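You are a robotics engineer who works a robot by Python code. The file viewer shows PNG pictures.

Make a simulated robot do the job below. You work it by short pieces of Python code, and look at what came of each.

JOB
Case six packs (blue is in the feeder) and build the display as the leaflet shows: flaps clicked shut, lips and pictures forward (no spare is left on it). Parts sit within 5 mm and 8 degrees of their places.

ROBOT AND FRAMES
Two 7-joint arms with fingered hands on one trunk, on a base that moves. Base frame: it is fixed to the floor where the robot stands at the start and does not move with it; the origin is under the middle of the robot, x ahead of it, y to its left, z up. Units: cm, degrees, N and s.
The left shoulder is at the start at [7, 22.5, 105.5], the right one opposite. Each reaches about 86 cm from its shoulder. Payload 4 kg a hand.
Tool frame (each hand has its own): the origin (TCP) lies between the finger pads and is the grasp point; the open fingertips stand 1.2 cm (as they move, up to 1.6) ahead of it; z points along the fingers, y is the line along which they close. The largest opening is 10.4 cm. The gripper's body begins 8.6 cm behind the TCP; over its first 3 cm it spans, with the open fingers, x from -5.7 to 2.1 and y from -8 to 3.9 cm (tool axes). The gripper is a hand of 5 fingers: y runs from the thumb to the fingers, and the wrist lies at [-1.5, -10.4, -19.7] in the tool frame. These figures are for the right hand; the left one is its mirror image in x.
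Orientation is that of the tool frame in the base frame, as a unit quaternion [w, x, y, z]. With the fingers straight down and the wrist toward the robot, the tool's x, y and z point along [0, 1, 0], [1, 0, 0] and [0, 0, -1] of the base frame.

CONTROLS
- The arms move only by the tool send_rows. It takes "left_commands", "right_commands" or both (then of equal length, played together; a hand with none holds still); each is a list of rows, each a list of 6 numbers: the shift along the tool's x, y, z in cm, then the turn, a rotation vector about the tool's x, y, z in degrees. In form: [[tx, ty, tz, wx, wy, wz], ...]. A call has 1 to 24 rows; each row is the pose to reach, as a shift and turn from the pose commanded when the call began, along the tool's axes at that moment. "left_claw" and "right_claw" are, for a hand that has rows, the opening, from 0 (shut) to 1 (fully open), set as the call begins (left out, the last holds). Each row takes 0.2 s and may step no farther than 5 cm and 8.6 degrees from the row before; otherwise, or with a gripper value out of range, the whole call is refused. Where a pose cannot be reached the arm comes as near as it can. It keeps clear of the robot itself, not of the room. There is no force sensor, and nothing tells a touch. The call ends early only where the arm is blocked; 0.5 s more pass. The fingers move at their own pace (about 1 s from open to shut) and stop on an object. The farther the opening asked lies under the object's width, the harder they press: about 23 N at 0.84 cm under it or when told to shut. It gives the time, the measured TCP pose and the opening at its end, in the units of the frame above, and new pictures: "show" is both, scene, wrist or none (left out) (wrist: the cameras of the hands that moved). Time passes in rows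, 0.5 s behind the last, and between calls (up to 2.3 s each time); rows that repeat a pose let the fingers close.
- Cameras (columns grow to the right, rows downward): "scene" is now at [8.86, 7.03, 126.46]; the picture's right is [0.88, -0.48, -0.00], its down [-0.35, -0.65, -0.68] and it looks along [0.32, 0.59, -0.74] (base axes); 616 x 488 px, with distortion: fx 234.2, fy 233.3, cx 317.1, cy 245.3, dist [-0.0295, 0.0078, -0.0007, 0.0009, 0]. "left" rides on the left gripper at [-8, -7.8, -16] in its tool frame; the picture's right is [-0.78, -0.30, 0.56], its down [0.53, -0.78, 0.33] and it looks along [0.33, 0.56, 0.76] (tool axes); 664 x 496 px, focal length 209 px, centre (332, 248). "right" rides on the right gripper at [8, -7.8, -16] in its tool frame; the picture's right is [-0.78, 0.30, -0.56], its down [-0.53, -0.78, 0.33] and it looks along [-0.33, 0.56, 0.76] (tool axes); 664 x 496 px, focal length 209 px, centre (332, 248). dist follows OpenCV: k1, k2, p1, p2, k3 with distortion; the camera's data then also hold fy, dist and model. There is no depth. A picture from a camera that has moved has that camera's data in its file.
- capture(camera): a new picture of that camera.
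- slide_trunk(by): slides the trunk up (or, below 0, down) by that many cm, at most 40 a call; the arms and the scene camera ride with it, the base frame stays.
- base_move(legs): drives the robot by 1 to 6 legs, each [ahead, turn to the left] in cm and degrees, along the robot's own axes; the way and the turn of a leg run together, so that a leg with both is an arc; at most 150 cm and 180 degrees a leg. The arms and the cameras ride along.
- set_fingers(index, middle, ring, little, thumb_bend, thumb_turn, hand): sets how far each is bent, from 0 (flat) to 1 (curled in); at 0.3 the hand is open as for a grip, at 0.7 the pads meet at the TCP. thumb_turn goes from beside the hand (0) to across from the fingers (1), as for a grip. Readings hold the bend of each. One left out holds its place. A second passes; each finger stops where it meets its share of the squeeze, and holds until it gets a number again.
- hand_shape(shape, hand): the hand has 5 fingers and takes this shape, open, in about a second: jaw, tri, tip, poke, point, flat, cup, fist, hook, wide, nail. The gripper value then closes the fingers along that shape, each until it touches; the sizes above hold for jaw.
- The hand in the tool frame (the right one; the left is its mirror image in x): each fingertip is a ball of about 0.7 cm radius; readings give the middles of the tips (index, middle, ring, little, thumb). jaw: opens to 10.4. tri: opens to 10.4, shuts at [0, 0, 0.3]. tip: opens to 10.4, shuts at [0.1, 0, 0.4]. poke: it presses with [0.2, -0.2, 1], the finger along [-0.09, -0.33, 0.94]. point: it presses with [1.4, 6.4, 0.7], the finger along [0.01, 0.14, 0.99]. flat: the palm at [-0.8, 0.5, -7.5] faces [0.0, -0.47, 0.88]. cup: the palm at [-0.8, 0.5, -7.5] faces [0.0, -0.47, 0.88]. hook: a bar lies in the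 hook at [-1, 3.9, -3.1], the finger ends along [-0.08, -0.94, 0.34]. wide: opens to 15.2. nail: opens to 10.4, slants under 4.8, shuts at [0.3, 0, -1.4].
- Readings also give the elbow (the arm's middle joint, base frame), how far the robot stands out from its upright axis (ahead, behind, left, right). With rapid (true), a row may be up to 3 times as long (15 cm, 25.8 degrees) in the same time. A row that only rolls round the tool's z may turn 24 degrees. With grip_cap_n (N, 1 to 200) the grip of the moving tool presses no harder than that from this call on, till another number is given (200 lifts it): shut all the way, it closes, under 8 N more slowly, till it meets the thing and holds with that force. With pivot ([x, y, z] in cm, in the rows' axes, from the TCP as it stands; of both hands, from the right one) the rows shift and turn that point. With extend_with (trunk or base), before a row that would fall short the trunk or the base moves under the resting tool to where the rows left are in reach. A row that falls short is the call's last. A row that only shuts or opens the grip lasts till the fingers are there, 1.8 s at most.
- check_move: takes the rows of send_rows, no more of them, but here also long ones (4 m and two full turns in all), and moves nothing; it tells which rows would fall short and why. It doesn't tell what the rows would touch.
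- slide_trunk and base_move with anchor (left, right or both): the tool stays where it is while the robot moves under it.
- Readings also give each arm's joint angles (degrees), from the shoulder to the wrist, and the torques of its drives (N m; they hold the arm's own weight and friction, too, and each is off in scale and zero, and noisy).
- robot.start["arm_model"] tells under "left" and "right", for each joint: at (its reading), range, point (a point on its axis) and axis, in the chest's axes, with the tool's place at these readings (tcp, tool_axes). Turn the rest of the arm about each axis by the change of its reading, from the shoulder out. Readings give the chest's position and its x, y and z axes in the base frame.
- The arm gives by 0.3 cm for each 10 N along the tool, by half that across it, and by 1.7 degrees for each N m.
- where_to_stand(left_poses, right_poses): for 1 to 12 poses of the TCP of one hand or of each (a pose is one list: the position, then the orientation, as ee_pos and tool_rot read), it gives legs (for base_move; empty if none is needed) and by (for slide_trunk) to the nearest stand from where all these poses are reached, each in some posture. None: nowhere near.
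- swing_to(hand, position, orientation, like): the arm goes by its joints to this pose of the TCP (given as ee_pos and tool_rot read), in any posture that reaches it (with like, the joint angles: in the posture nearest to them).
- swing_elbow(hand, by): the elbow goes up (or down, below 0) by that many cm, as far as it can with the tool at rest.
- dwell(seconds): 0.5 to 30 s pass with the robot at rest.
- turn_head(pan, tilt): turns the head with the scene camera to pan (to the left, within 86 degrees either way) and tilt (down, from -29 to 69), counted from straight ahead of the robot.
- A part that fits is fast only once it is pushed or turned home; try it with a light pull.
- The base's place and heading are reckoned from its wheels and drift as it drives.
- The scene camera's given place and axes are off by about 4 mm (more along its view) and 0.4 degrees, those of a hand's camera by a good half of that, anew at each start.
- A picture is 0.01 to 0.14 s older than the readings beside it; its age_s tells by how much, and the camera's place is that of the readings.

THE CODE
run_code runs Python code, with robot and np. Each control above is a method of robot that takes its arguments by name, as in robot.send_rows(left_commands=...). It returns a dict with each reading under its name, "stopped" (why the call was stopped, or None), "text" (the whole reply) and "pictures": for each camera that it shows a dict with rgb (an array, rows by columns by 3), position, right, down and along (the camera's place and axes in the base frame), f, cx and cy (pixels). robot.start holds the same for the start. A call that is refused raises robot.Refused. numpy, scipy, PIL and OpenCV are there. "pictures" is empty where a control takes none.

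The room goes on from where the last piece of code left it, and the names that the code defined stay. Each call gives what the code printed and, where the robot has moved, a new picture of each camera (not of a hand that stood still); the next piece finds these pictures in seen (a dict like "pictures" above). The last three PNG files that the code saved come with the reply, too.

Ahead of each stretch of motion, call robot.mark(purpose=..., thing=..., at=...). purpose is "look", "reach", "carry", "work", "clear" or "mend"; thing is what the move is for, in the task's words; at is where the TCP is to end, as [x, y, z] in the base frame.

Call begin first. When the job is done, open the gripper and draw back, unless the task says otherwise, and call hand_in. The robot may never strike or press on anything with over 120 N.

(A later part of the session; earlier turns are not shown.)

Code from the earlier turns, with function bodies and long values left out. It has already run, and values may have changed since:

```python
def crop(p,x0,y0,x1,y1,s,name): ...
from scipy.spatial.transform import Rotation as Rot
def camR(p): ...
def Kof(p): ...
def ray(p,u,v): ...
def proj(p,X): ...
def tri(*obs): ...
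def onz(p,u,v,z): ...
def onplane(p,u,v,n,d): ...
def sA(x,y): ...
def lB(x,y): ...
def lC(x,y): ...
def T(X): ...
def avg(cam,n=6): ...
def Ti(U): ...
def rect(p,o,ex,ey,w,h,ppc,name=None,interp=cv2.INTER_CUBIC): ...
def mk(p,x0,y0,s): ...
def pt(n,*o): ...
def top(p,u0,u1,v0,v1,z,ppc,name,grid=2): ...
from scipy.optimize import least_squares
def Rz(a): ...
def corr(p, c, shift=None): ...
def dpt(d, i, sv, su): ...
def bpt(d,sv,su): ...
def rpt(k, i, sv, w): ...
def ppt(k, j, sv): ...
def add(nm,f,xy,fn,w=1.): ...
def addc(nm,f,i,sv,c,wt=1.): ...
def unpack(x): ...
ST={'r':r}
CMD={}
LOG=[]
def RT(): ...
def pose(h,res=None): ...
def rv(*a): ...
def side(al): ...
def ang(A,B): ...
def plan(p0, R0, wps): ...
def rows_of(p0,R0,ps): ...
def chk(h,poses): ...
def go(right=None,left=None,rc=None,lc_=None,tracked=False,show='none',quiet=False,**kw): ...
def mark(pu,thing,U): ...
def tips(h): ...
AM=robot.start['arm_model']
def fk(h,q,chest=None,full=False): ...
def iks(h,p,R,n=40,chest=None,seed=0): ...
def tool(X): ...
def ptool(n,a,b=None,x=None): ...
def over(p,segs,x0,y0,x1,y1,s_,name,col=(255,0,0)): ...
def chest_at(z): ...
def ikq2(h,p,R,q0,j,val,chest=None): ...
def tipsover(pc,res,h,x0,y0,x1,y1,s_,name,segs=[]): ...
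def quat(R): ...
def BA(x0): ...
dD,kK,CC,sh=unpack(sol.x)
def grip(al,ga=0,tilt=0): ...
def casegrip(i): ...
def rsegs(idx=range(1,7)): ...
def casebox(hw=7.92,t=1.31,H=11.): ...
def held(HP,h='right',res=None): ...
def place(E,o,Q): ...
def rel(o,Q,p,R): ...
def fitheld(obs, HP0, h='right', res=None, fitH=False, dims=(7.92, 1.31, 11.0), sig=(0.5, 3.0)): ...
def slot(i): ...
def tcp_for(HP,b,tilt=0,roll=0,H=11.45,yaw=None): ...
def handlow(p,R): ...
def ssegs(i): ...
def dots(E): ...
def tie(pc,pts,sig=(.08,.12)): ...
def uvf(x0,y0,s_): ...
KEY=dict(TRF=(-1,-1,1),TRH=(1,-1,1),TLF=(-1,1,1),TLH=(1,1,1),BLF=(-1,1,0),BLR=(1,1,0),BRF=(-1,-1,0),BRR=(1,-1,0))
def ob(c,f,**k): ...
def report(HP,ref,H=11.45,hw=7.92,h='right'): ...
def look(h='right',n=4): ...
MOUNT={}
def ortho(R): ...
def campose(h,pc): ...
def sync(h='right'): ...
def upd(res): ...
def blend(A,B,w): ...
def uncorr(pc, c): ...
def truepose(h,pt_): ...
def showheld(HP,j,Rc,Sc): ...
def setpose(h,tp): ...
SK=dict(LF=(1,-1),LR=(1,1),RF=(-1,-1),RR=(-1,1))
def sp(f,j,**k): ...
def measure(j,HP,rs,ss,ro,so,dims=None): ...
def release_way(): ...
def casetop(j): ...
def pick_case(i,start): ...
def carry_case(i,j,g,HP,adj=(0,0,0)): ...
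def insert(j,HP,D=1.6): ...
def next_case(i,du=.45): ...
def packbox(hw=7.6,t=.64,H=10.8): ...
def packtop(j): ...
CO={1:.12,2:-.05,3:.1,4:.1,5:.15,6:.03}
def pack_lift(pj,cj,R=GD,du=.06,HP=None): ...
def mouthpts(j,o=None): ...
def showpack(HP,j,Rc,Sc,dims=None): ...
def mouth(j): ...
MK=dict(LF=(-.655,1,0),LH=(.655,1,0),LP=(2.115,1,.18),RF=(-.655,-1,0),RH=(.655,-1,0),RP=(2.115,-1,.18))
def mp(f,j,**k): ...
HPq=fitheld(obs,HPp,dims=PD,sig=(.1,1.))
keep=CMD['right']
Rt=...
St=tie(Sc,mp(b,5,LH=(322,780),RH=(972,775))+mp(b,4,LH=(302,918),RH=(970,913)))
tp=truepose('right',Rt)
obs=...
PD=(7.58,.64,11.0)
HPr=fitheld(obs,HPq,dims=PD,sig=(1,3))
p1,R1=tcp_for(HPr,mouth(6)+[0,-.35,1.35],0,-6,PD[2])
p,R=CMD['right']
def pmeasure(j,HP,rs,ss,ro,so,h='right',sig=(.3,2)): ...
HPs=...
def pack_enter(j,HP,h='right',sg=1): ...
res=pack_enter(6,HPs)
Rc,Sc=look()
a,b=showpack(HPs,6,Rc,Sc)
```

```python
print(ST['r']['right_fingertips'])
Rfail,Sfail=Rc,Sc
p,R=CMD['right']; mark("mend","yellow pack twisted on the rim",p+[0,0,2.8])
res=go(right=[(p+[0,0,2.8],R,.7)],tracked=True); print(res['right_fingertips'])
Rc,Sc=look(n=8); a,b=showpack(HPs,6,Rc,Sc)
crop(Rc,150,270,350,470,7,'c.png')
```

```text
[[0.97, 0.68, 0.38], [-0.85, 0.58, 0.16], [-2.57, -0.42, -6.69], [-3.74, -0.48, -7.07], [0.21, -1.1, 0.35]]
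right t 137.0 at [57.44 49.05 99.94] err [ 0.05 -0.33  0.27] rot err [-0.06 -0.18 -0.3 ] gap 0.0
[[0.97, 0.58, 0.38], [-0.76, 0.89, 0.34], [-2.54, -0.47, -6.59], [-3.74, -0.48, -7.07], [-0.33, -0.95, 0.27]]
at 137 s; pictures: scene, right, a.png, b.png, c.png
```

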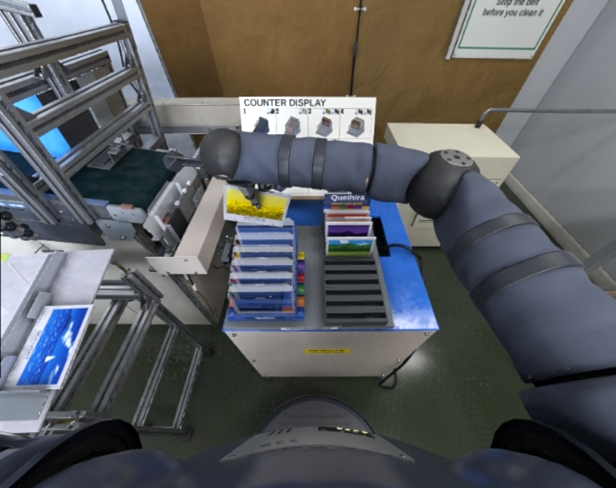

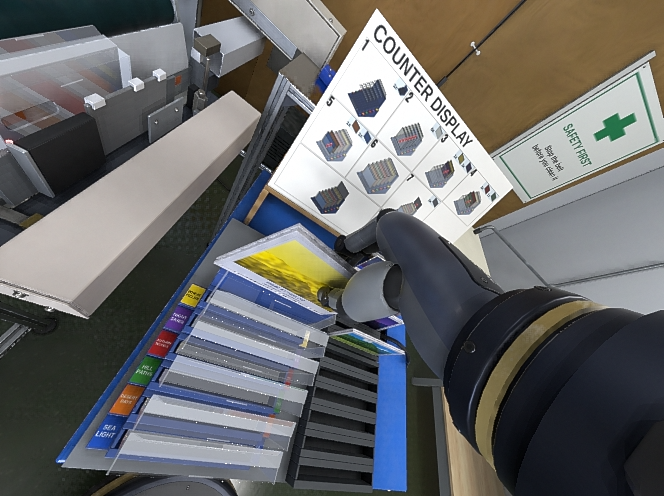

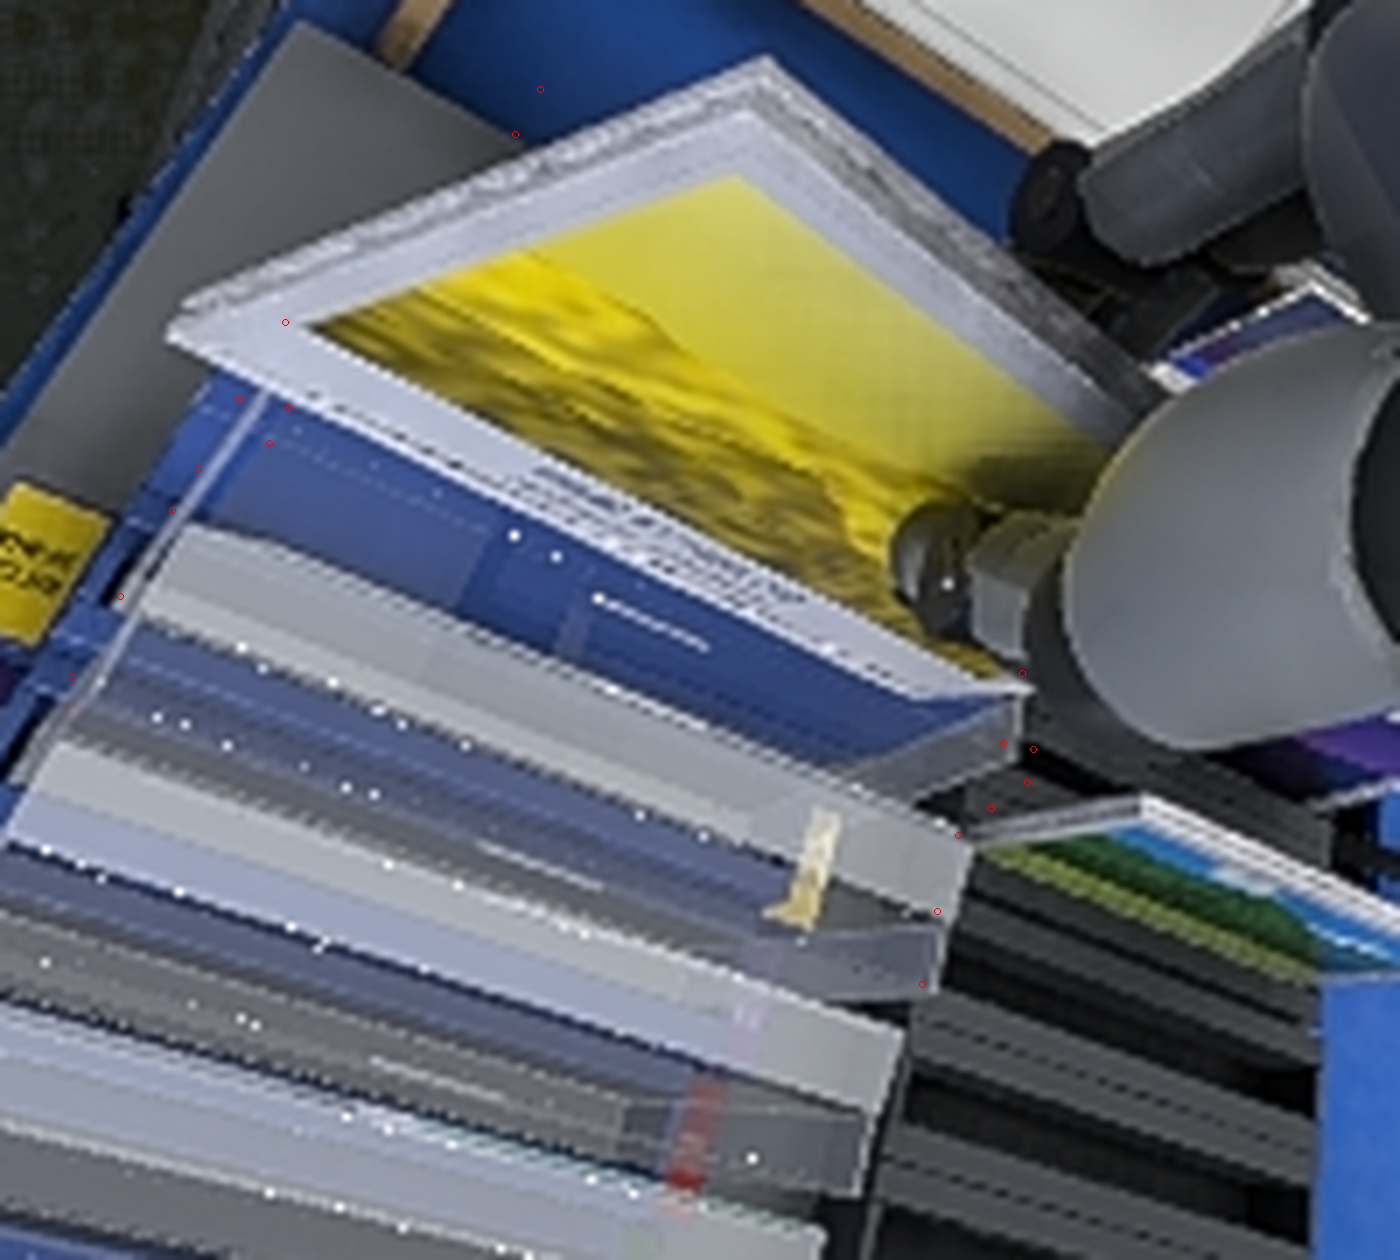

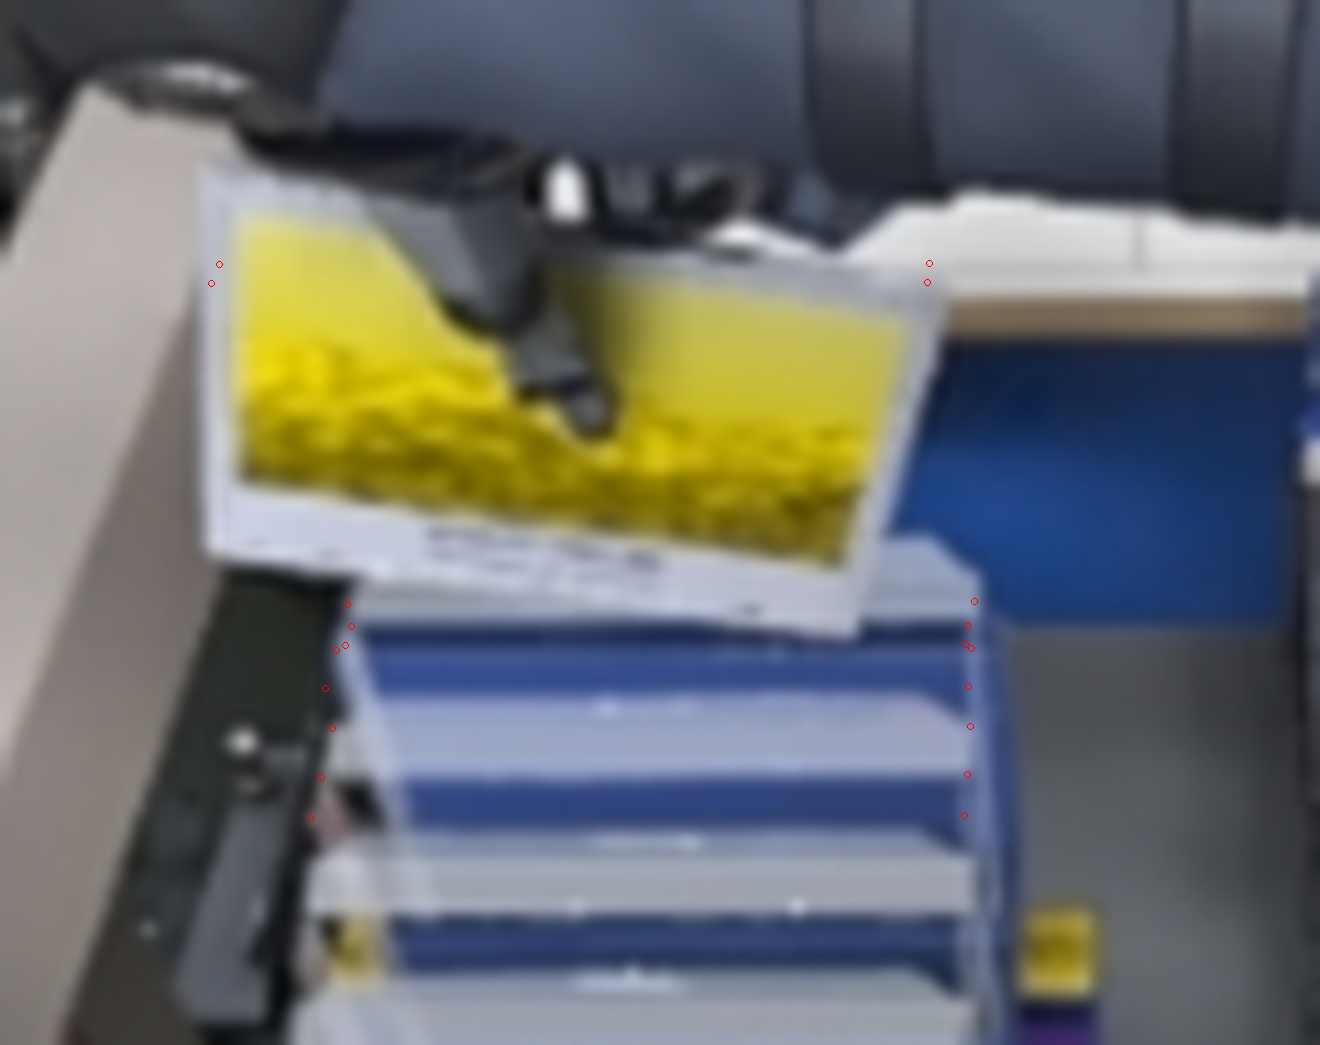

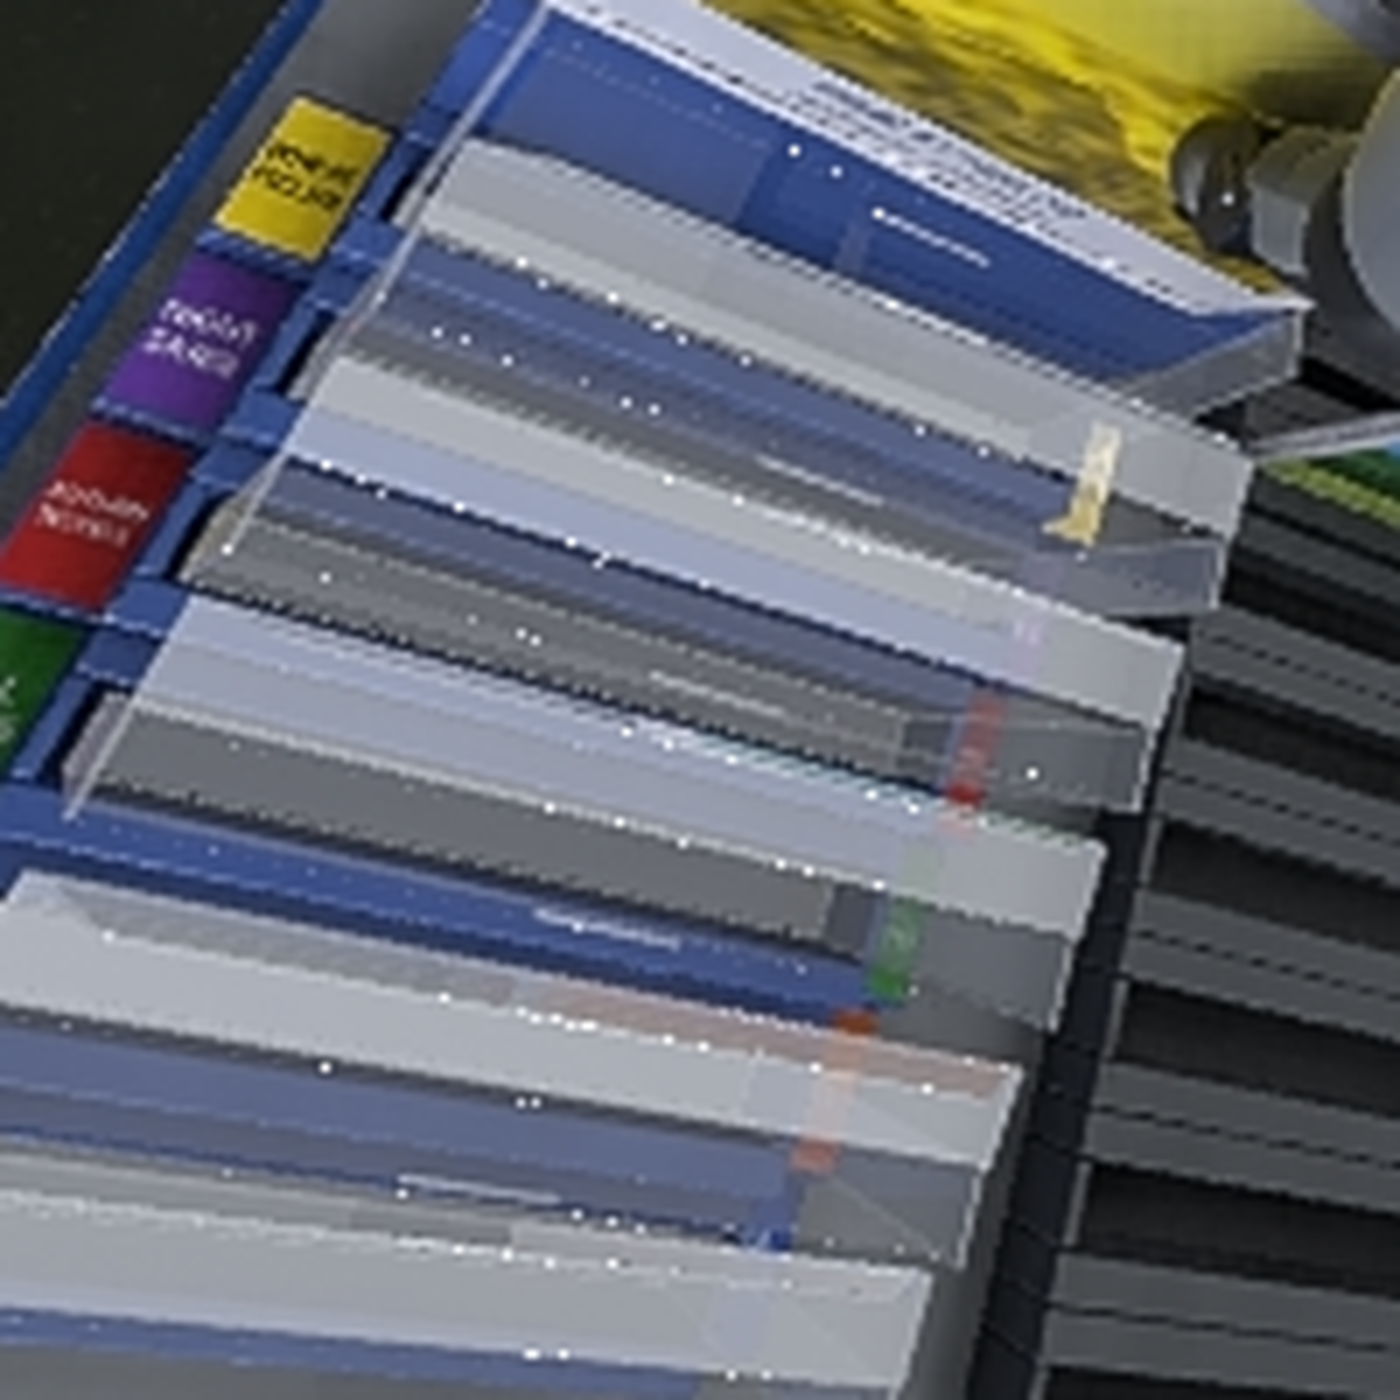

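```python
Rc,Sc=look('right',6)
crop(Rc,0,0,664,496,1.6,'c.png')
crop(Rc,190,215,390,395,7,'a.png'); a=uvf(190,215,7)
y0=int(proj(Sc,Ti(casetop(6)))[0,1])-75
print(y0)
crop(Sc,205,y0,325,y0+110,11,'b.png'); b=uvf(205,y0,11)
print(pose('right'), tips('right'))
print(KEY,MK,SK,dD)
```

```text
154
(array([57.44, 49.05, 99.94]), array([[ 0.07,  0.99,  0.09],
       [ 1.  , -0.07, -0.01],
       [-0.  ,  0.09, -1.  ]])) [[ 58.12  49.98  99.61]
 [ 58.31  48.23  99.68]
 [ 56.23  46.59 106.46]
 [ 56.09  45.4  106.94]
 [ 56.5   48.79  99.59]]
{'TRF': (-1, -1, 1), 'TRH': (1, -1, 1), 'TLF': (-1, 1, 1), 'TLH': (1, 1, 1), 'BLF': (-1, 1, 0), 'BLR': (1, 1, 0), 'BRF': (-1, -1, 0), 'BRR': (1, -1, 0)} {'LF': (-0.655, 1, 0), 'LH': (0.655, 1, 0), 'LP': (2.115, 1, 0.18), 'RF': (-0.655, -1, 0), 'RH': (0.655, -1, 0), 'RP': (2.115, -1, 0.18)} {'LF': (1, -1), 'LR': (1, 1), 'RF': (-1, -1), 'RR': (-1, 1)} [40.93 49.21 75.24 -0.11  3.31  1.18  8.16  0.79 18.49  1.44  8.55 13.49]
at 137 s; pictures: c.png, a.png, b.png
```

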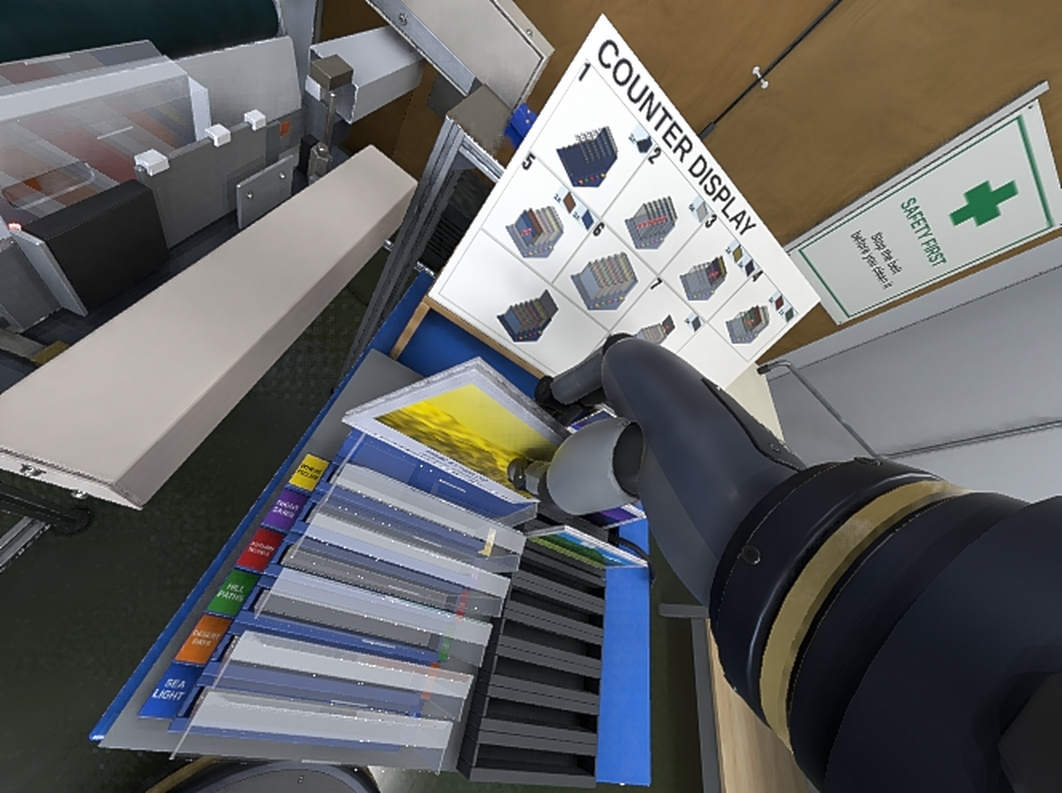

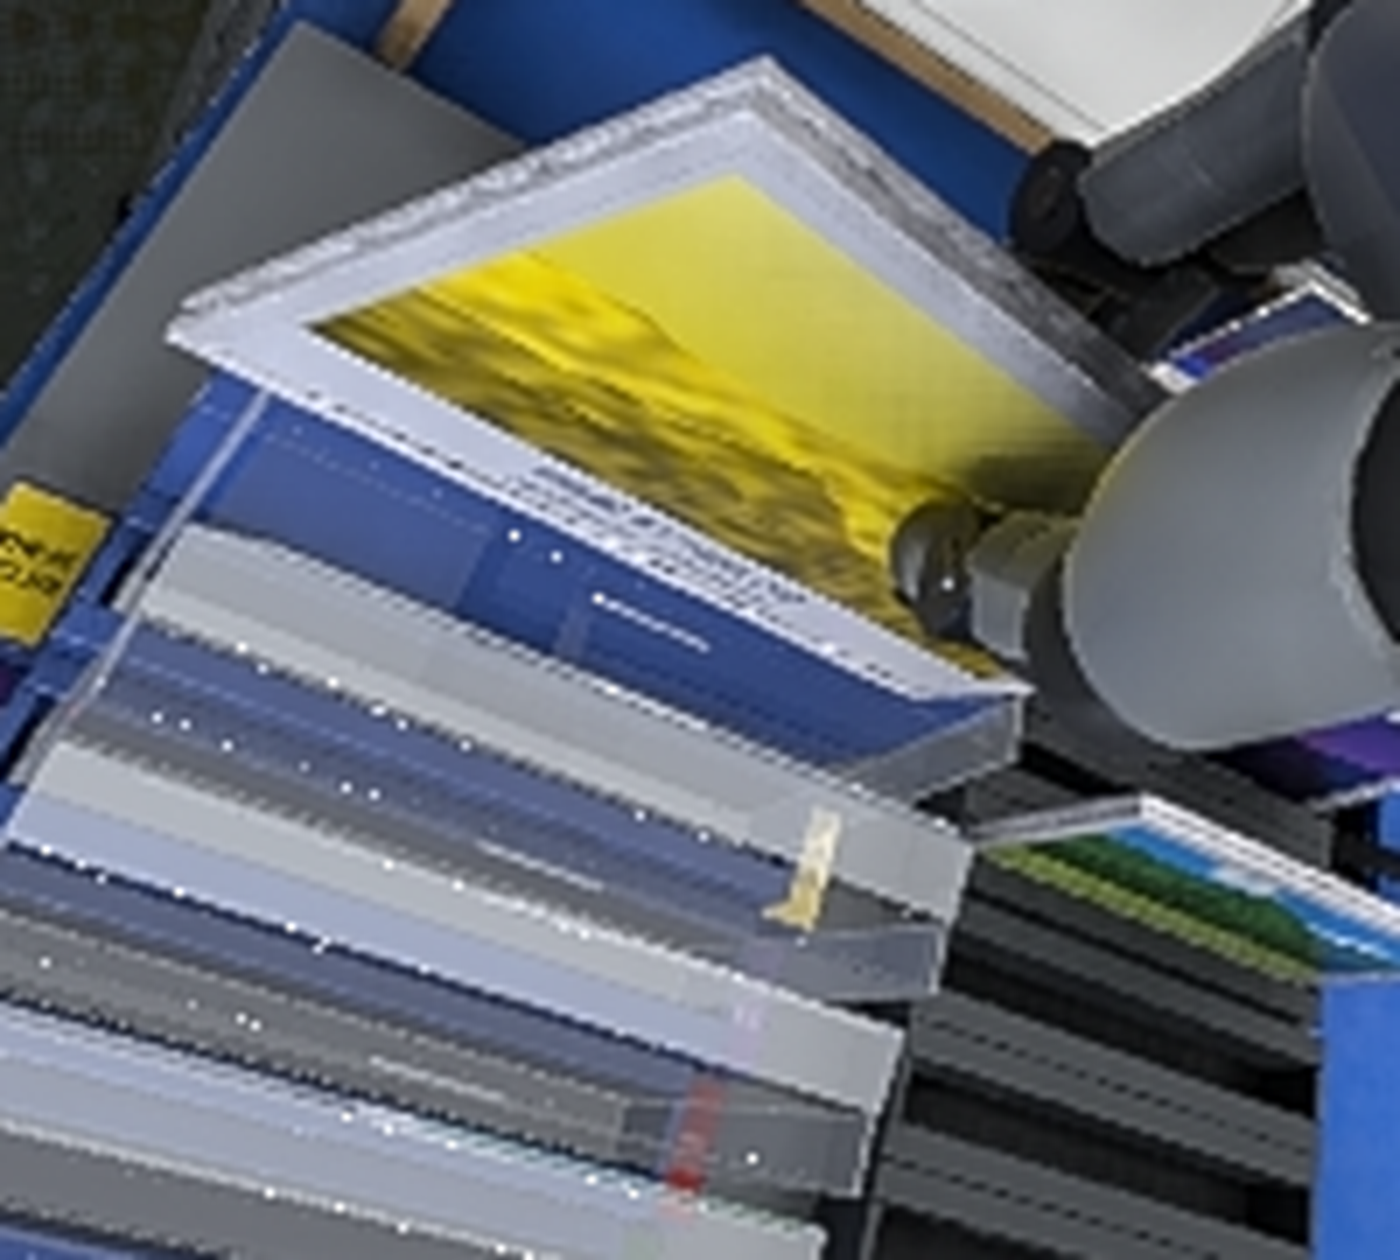

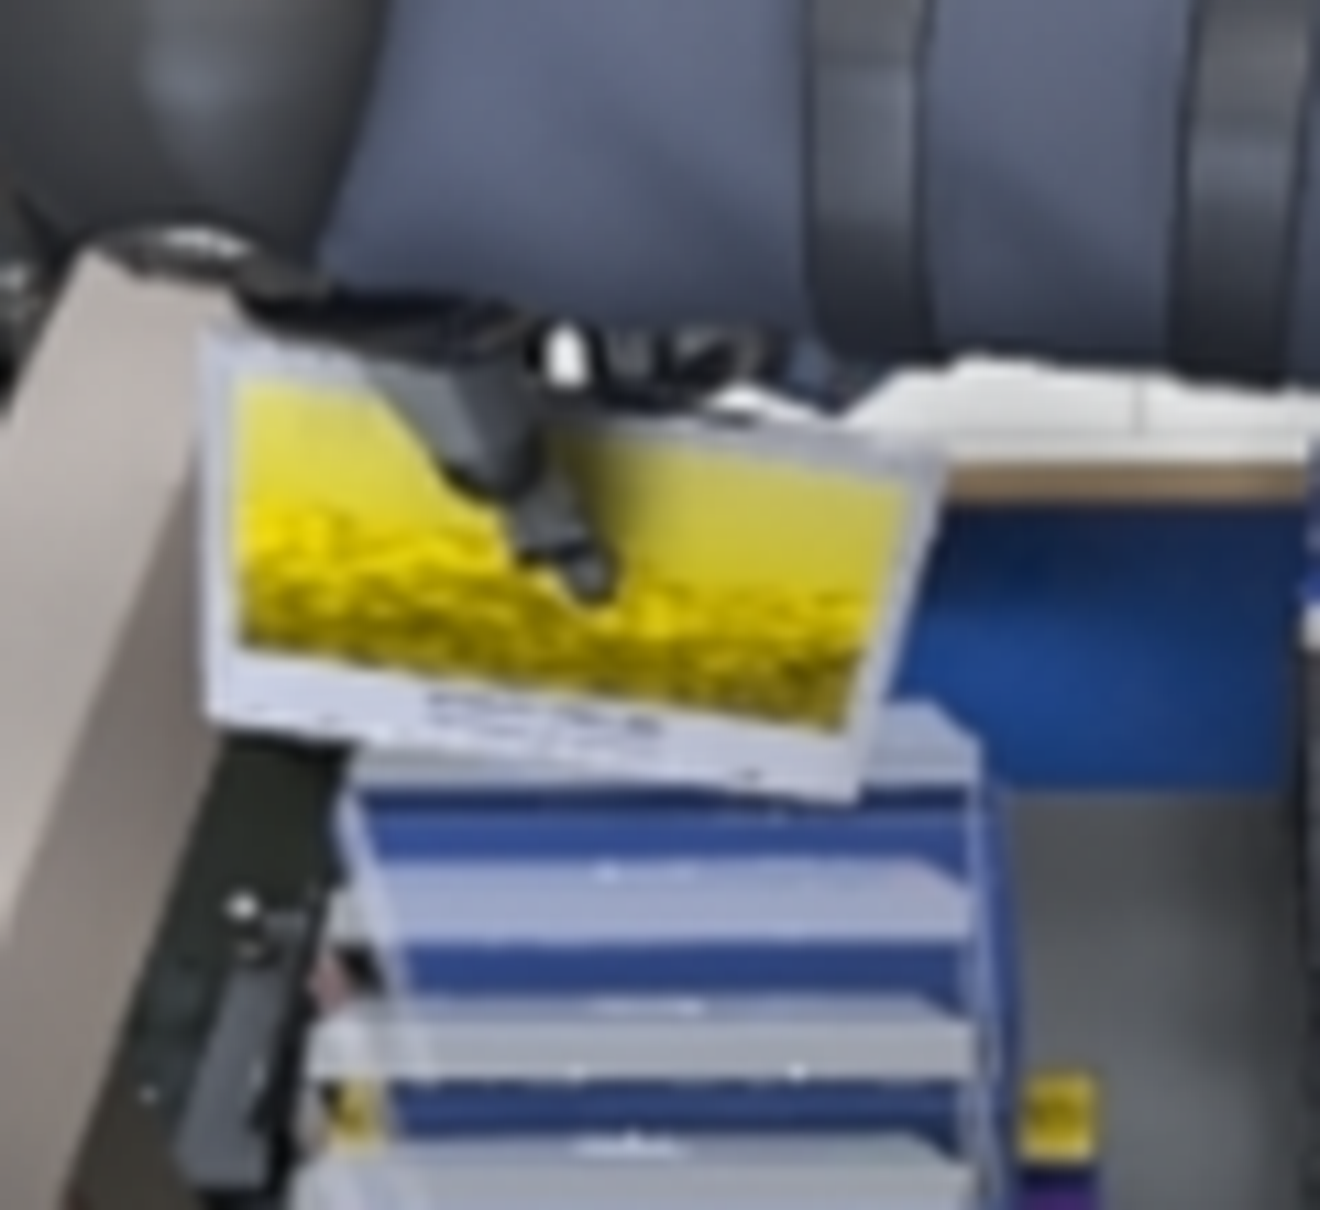

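```python
keep0=CMD['right']
HPg=(np.array([0.,0,-4.]),HPs[1]@rv(14,0,0))
rs=mp(a,5,LH=(140,615),LP=(190,525),RP=(975,845),RH=(950,922),RF=(938,992))+mp(a,4,RP=(907,1032),RH=(873,1118),RF=(862,1197))
ss=mp(b,5,LH=(328,943),RH=(972,940))+mp(b,4,LH=(305,1083),RH=(972,1078))
HP1=pmeasure(6,HPg,rs,ss,dict(TLF=(757,112),TLH=(768,57),BLF=(165,340),BLR=(185,303),BRF=(920,703)),dict(TLF=(198,340),TRF=(945,457),BLF=(207,715),BRF=(857,802)),sig=(1,6))
print(HP1)
Rt=tie(Rc,rs,(.15,.25)); St=tie(Sc,ss)
print('c6 RF',onz(Rt,*a(1018,757),90.04) , 'RH', onz(Rt,*a(1030,688),90.04))
print('c6 scene LH',onz(St,*b(345,783),90.04),'RH',onz(St,*b(978,783),90.04))
print(mouth(6))
```

```text
tie [-0.15 -0.16 -0.04  0.14 -0.19  0.19] res [-0.18 -0.4  -0.03  0.03 -0.36  0.16  0.29  0.19 -0.08  0.54 -0.68 -0.25  0.87 -0.35 -0.03 -0.04]
tie [-0.03 -0.01  0.    0.02 -0.06  0.01] res [-0.19  0.06 -0.03  0.08  0.35 -0.21 -0.41 -0.  ]
true-cmd [0.06 0.04 0.2 ] [ 0.12 -0.17 -0.21]
fit [ 0.28 -1.27 -0.02  2.74 -1.12  5.6   0.  ] sd [0.08 0.04 0.08 0.18 0.33 0.29 0.5 ] res px [-0.74  0.2   0.25 -0.32 -0.02  0.73  0.3  -0.13 -0.08 -0.03  0.28 -0.44  0.35  0.4  -0.45 -0.22 -0.3  -0.39]
roll/tilt/yaw [16.83 -2.02  5.15] bottom L [-0.6   1.91  5.12] R [0.81 2.62 0.77]
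(array([-1.21,  0.33, -3.65]), array([[ 0.15,  0.95, -0.29],
       [ 0.99, -0.13,  0.08],
       [ 0.04, -0.3 , -0.95]]))
tie [-0.15 -0.16 -0.04  0.14 -0.19  0.19] res [-0.18 -0.4  -0.03  0.03 -0.36  0.16  0.29  0.19 -0.08  0.54 -0.68 -0.25  0.87 -0.35 -0.03 -0.04]
tie [-0.03 -0.01  0.    0.02 -0.06  0.01] res [-0.19  0.06 -0.03  0.08  0.35 -0.21 -0.41 -0.  ]
c6 RF [35.36 61.81 90.04] RH [36.67 62.44 90.04]
c6 scene LH [29.78 76.89 90.04] RH [36.4  62.32 90.04]
[57.5  49.13 90.06]
at 137 s; pictures: none, as the robot has not moved
```

```python
for n,c,f,xy in [('RF',Rt,a,(1018,757)),('RH',Rt,a,(1030,688)),('sLH',St,b,(345,783)),('sRH',St,b,(978,783))]:
    print(n,T(onz(c,*f(*xy),90.04)))
for j in (4,5,6): print(mouth(j))
crop(Rc,300,290,350,345,22,'a.png')
crop(Rc,195,250,245,330,15,'c.png')
crop(Sc,225,205,305,250,16,'b.png')
```

```text
RF [58.1  41.18 90.04]
RH [59.55 41.2  90.04]
sLH [59.39 57.2  90.04]
sRH [59.26 41.2  90.04]
[50.96 49.14 87.69]
[54.32 49.14 88.87]
[57.5  49.13 90.06]
at 137 s; pictures: a.png, c.png, b.png
```

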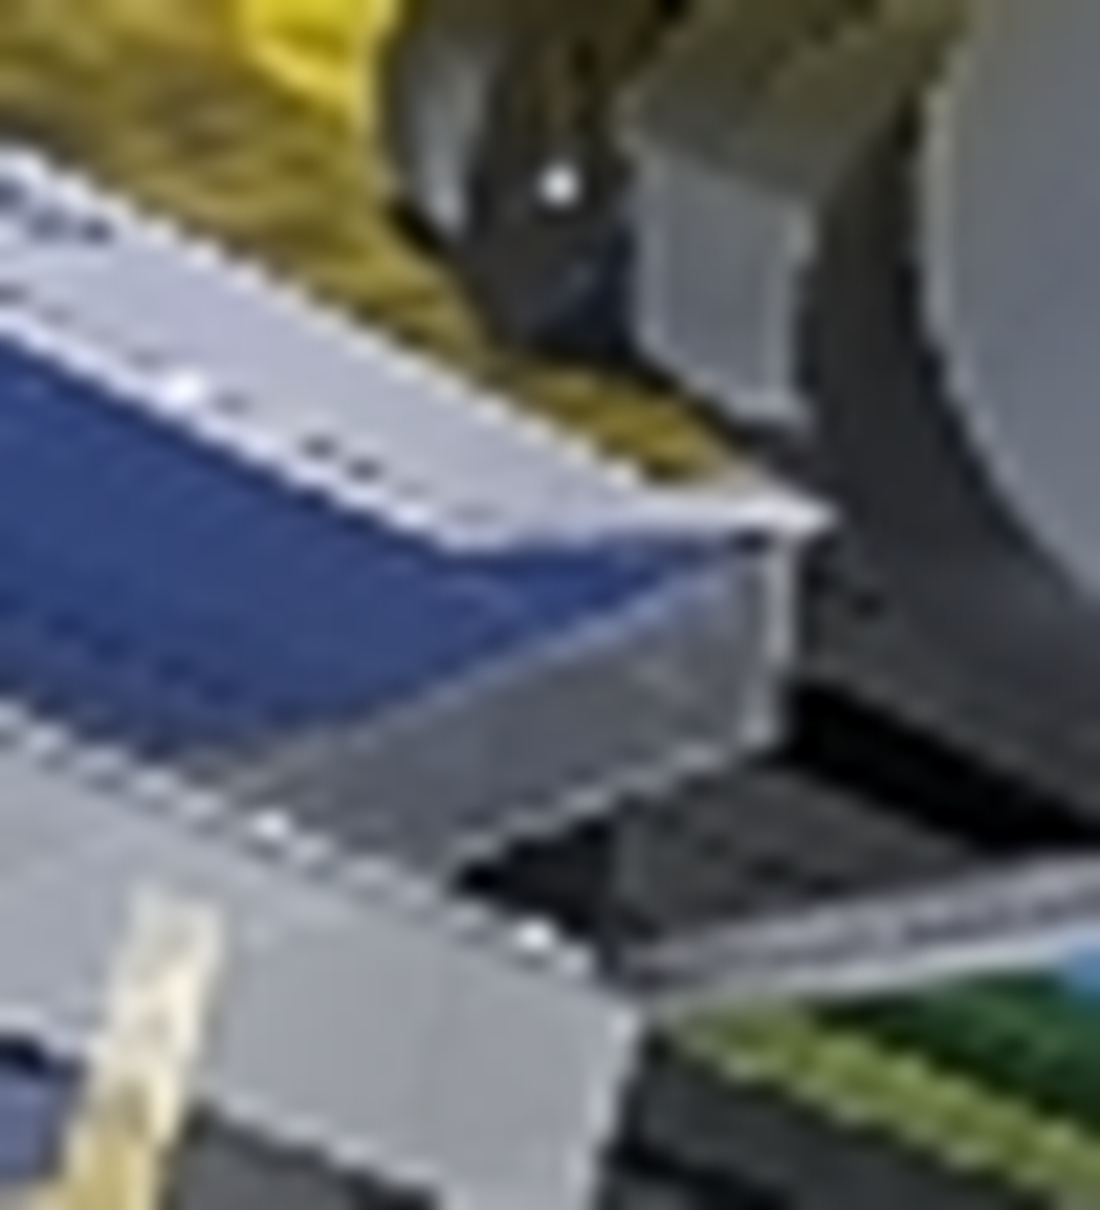

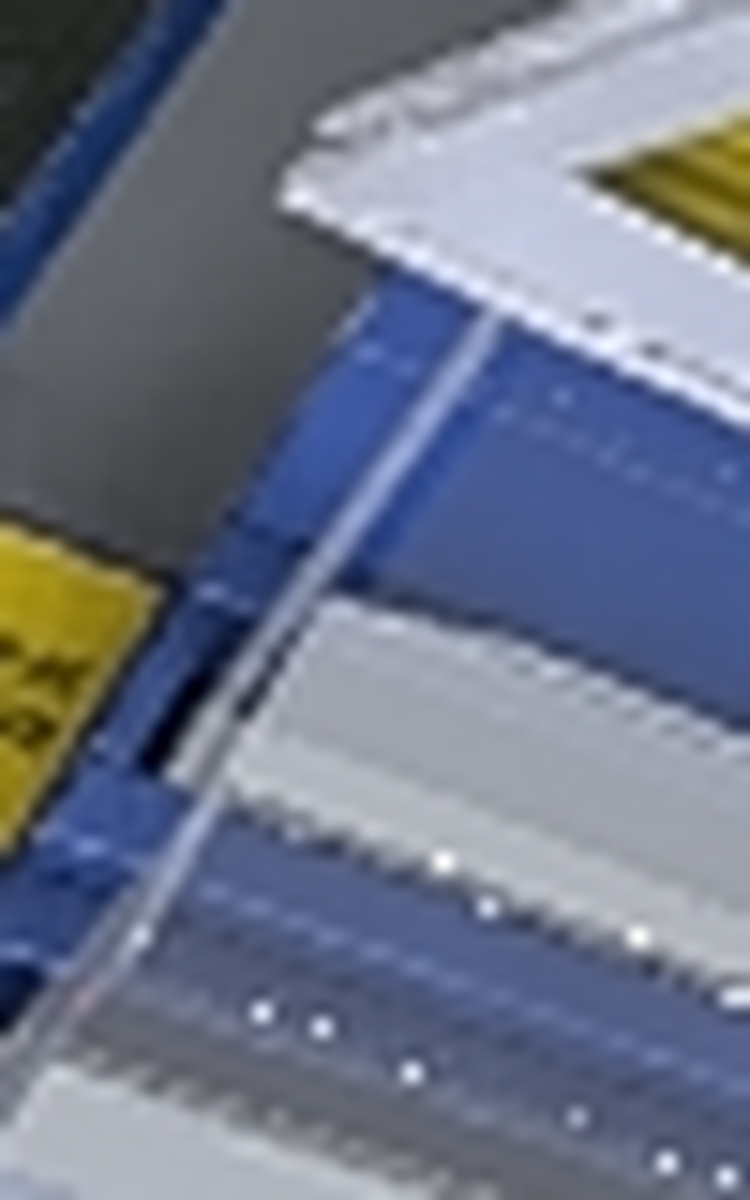

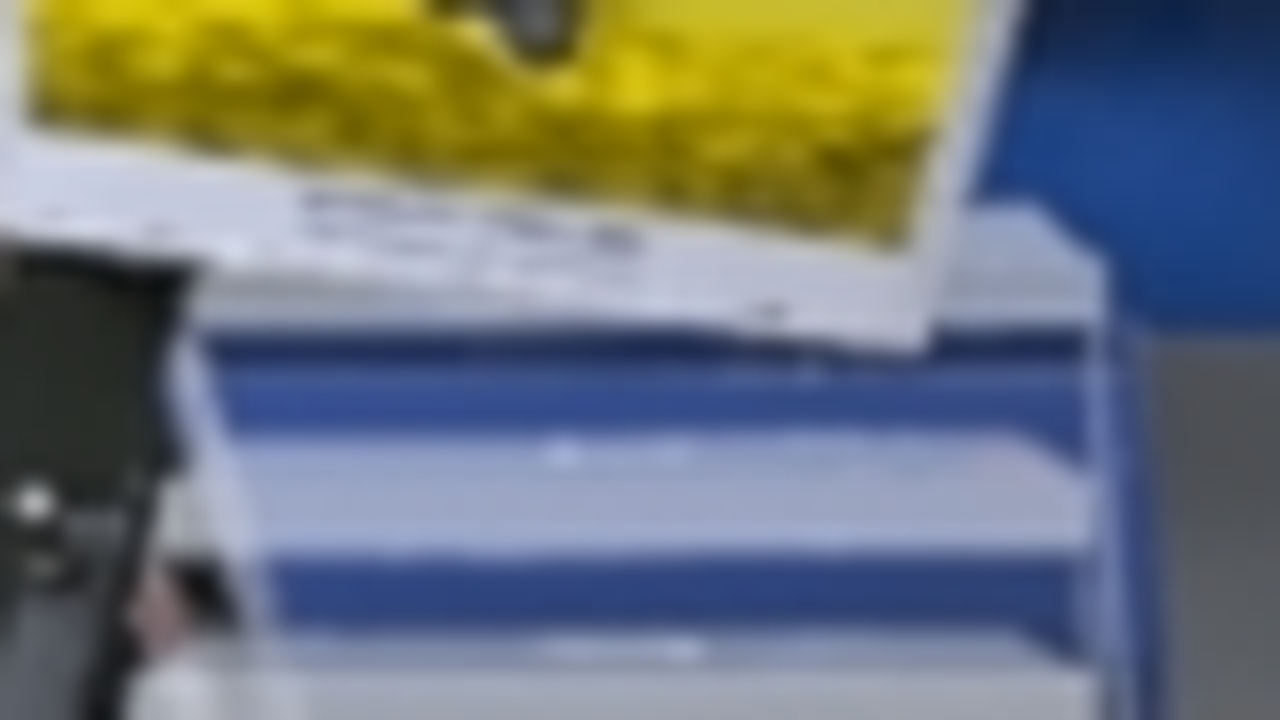

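```python
CO[6]=1.2
Lc=corr(avg('left',3),CC['l'])
crop(Lc,0,0,664,496,1.8,'a.png'); crop(Sc,0,0,616,488,2,'b.png')
print(pose('left'),T(Lc['position']),ST['r']['left_joint angles'],T(ST['r']['left_elbow']) if 'left_elbow' in ST['r'] else ST['r'].keys())
```

```text
(array([ 33.99,  84.24, 107.33]), array([[ 0.01,  1.  ,  0.  ],
       [ 1.  , -0.01,  0.  ],
       [ 0.  ,  0.  , -1.  ]])) [ 25.99  76.43 123.19] [-14.3, 61.4, 64.9, 123.4, 80.4, -107.6, 7.3] [  5.31  87.68 101.83]
at 137 s; pictures: a.png, b.png
```

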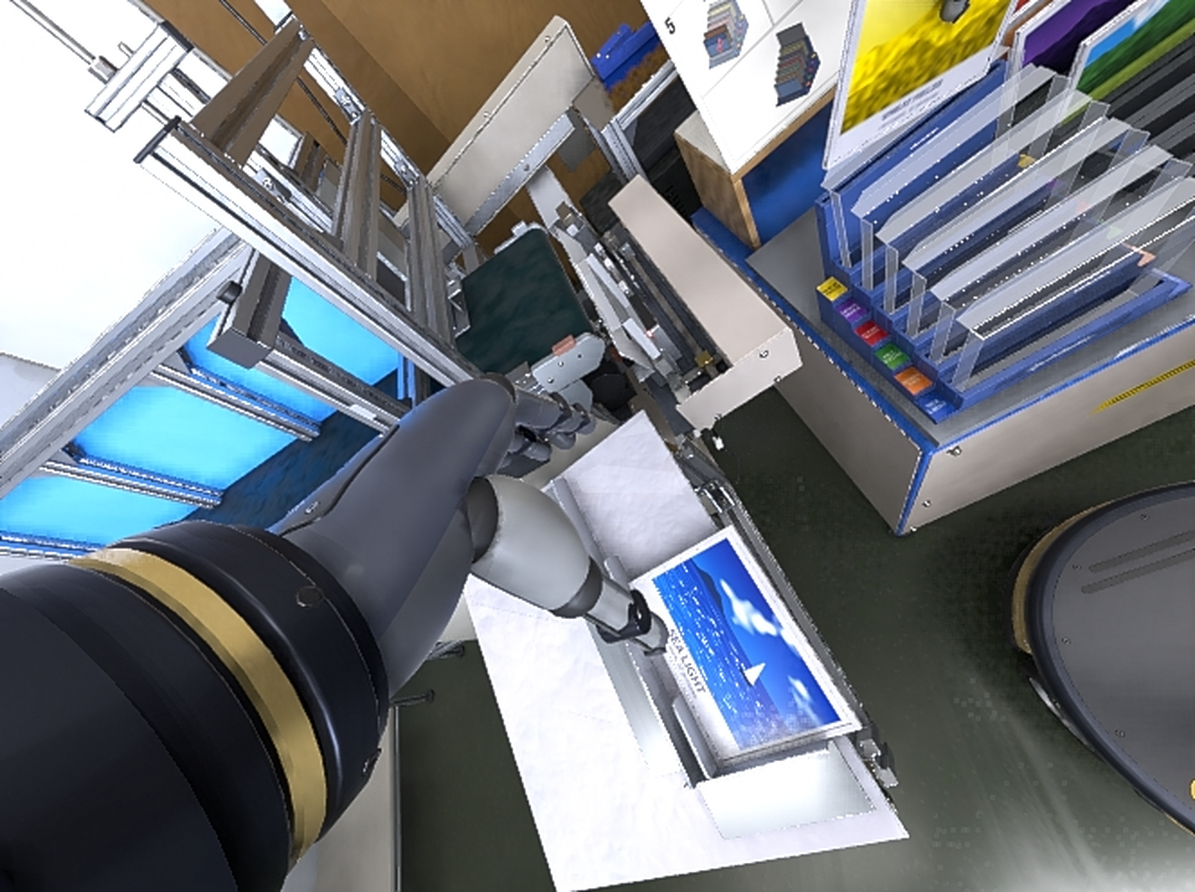

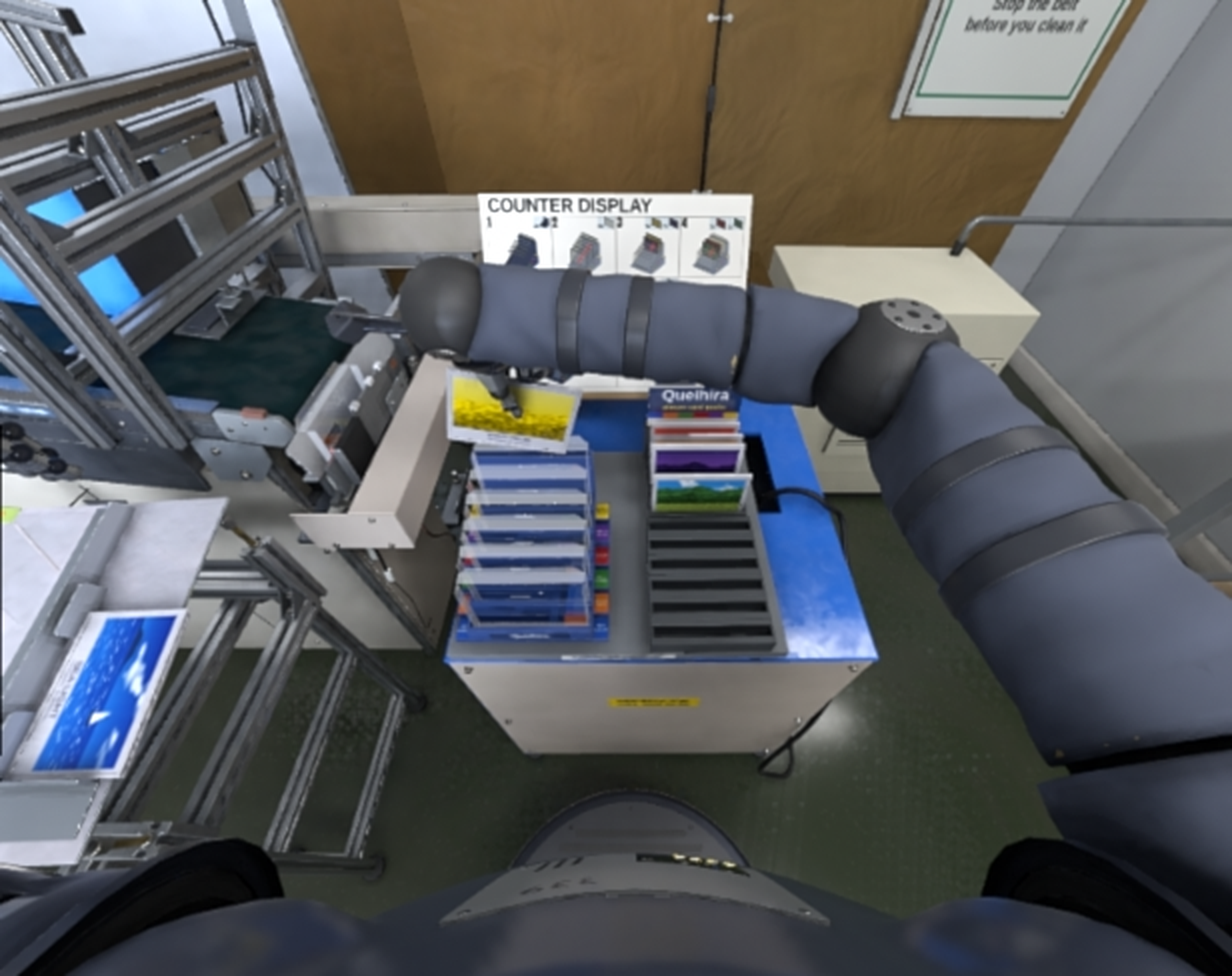

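```python
print(AM['right']['range'],AM['left']['range'],MOUNT['left'])
q0=np.array(ST['r']['left_joint angles']); rg=np.array(AM['left']['range'])
Cw=np.array([55.5,73,101.]); Pw=[np.array([58.,57,90]),np.array([58.,42,90]),np.array([44.,57,85])]
out=[]
def ikn(h,p,R,q0):
    rg=np.array(AM[h]['range'])
    def f(q):
        a_,B=fk(h,q); return np.r_[a_-p,np.degrees(Rot.from_matrix(B@R.T).as_rotvec())*.5,(q-q0)*.002]
    s_=least_squares(f,np.clip(q0,rg[:,0]+3,rg[:,1]-3),bounds=(rg[:,0]+2,rg[:,1]-2),max_nfev=60); return s_.x,np.linalg.norm(s_.fun[:6])
R0=pose('left')[1]
for yaw in range(-105,-14,15):
  for pit in range(15,91,15):
    for ro in (-60,-45,-30,-15,0):
        R=Rz(yaw)@rv(0,-pit,0)@side(90)@rv(0,0,-ro)
        p=Cw-R@MOUNT['left'][0]; Rc_=R@MOUNT['left'][1]
        uv=[]
        for P in Pw:
            d=Rc_.T@(P-Cw); uv.append((332+209*d[0]/d[2],248+209*d[1]/d[2]) if d[2]>0 else (-999,-999))
        uv=np.array(uv)
        if not all((20<x<640 and 20<y<470 and (x>400 or y<180)) for x,y in uv): continue
        if p[1]<66 or p[2]<96: continue
        q,e=ikn('left',p,R,q0)
        out.append((ang(R0,R),yaw,pit,ro,p.round(0),uv.round(0).tolist(),q.round(0),round(e,2)))
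for o_ in sorted(out,key=lambda x:x[0])[:25]: print(o_)
```

```text
[[-66.0, 170.0], [-23.0, 147.0], [-147.0, 147.0], [2.0, 144.0], [-164.0, 164.0], [-115.0, 115.0], [-172.0, 172.0]] [[-66.0, 170.0], [-23.0, 147.0], [-147.0, 147.0], [2.0, 144.0], [-164.0, 164.0], [-115.0, 115.0], [-172.0, 172.0]] (array([ -8. ,  -7.8, -16. ]), array([[-0.78,  0.53,  0.33],
       [-0.3 , -0.78,  0.56],
       [ 0.56,  0.33,  0.76]]))
at 137 s; pictures: none, as the robot has not moved
```

```python
out=[]
for Cw in (np.array([55.5,75,103.]),):
 for yaw in range(-135,1,15):
  for pit in range(0,106,15):
    for ro in range(-90,91,15):
        R=Rz(yaw)@rv(0,-pit,0)@side(90)@rv(0,0,-ro)
        p=Cw-R@MOUNT['left'][0]; Rc_=R@MOUNT['left'][1]
        uv=[]
        for P in Pw:
            d=Rc_.T@(P-Cw); uv.append((332+209*d[0]/d[2],248+209*d[1]/d[2]) if d[2]>0 else (-999,-999))
        uv=np.array(uv)
        if not all((20<x<645 and 15<y<475 and (x>390 or y<190)) for x,y in uv): continue
        if p[1]<64 or p[2]<95: continue
        out.append((round(ang(R0,R)),yaw,pit,ro,p,R,uv.round(0).tolist()))
print(len(out))
k=0
for o_ in sorted(out,key=lambda x:x[0])[:40]:
    q,e=ikn('left',o_[4],o_[5],q0)
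    print(o_[:4],o_[4].round(0),o_[6],q.round(0),round(e,2))
```

```text
0
at 137 s; pictures: none, as the robot has not moved
```

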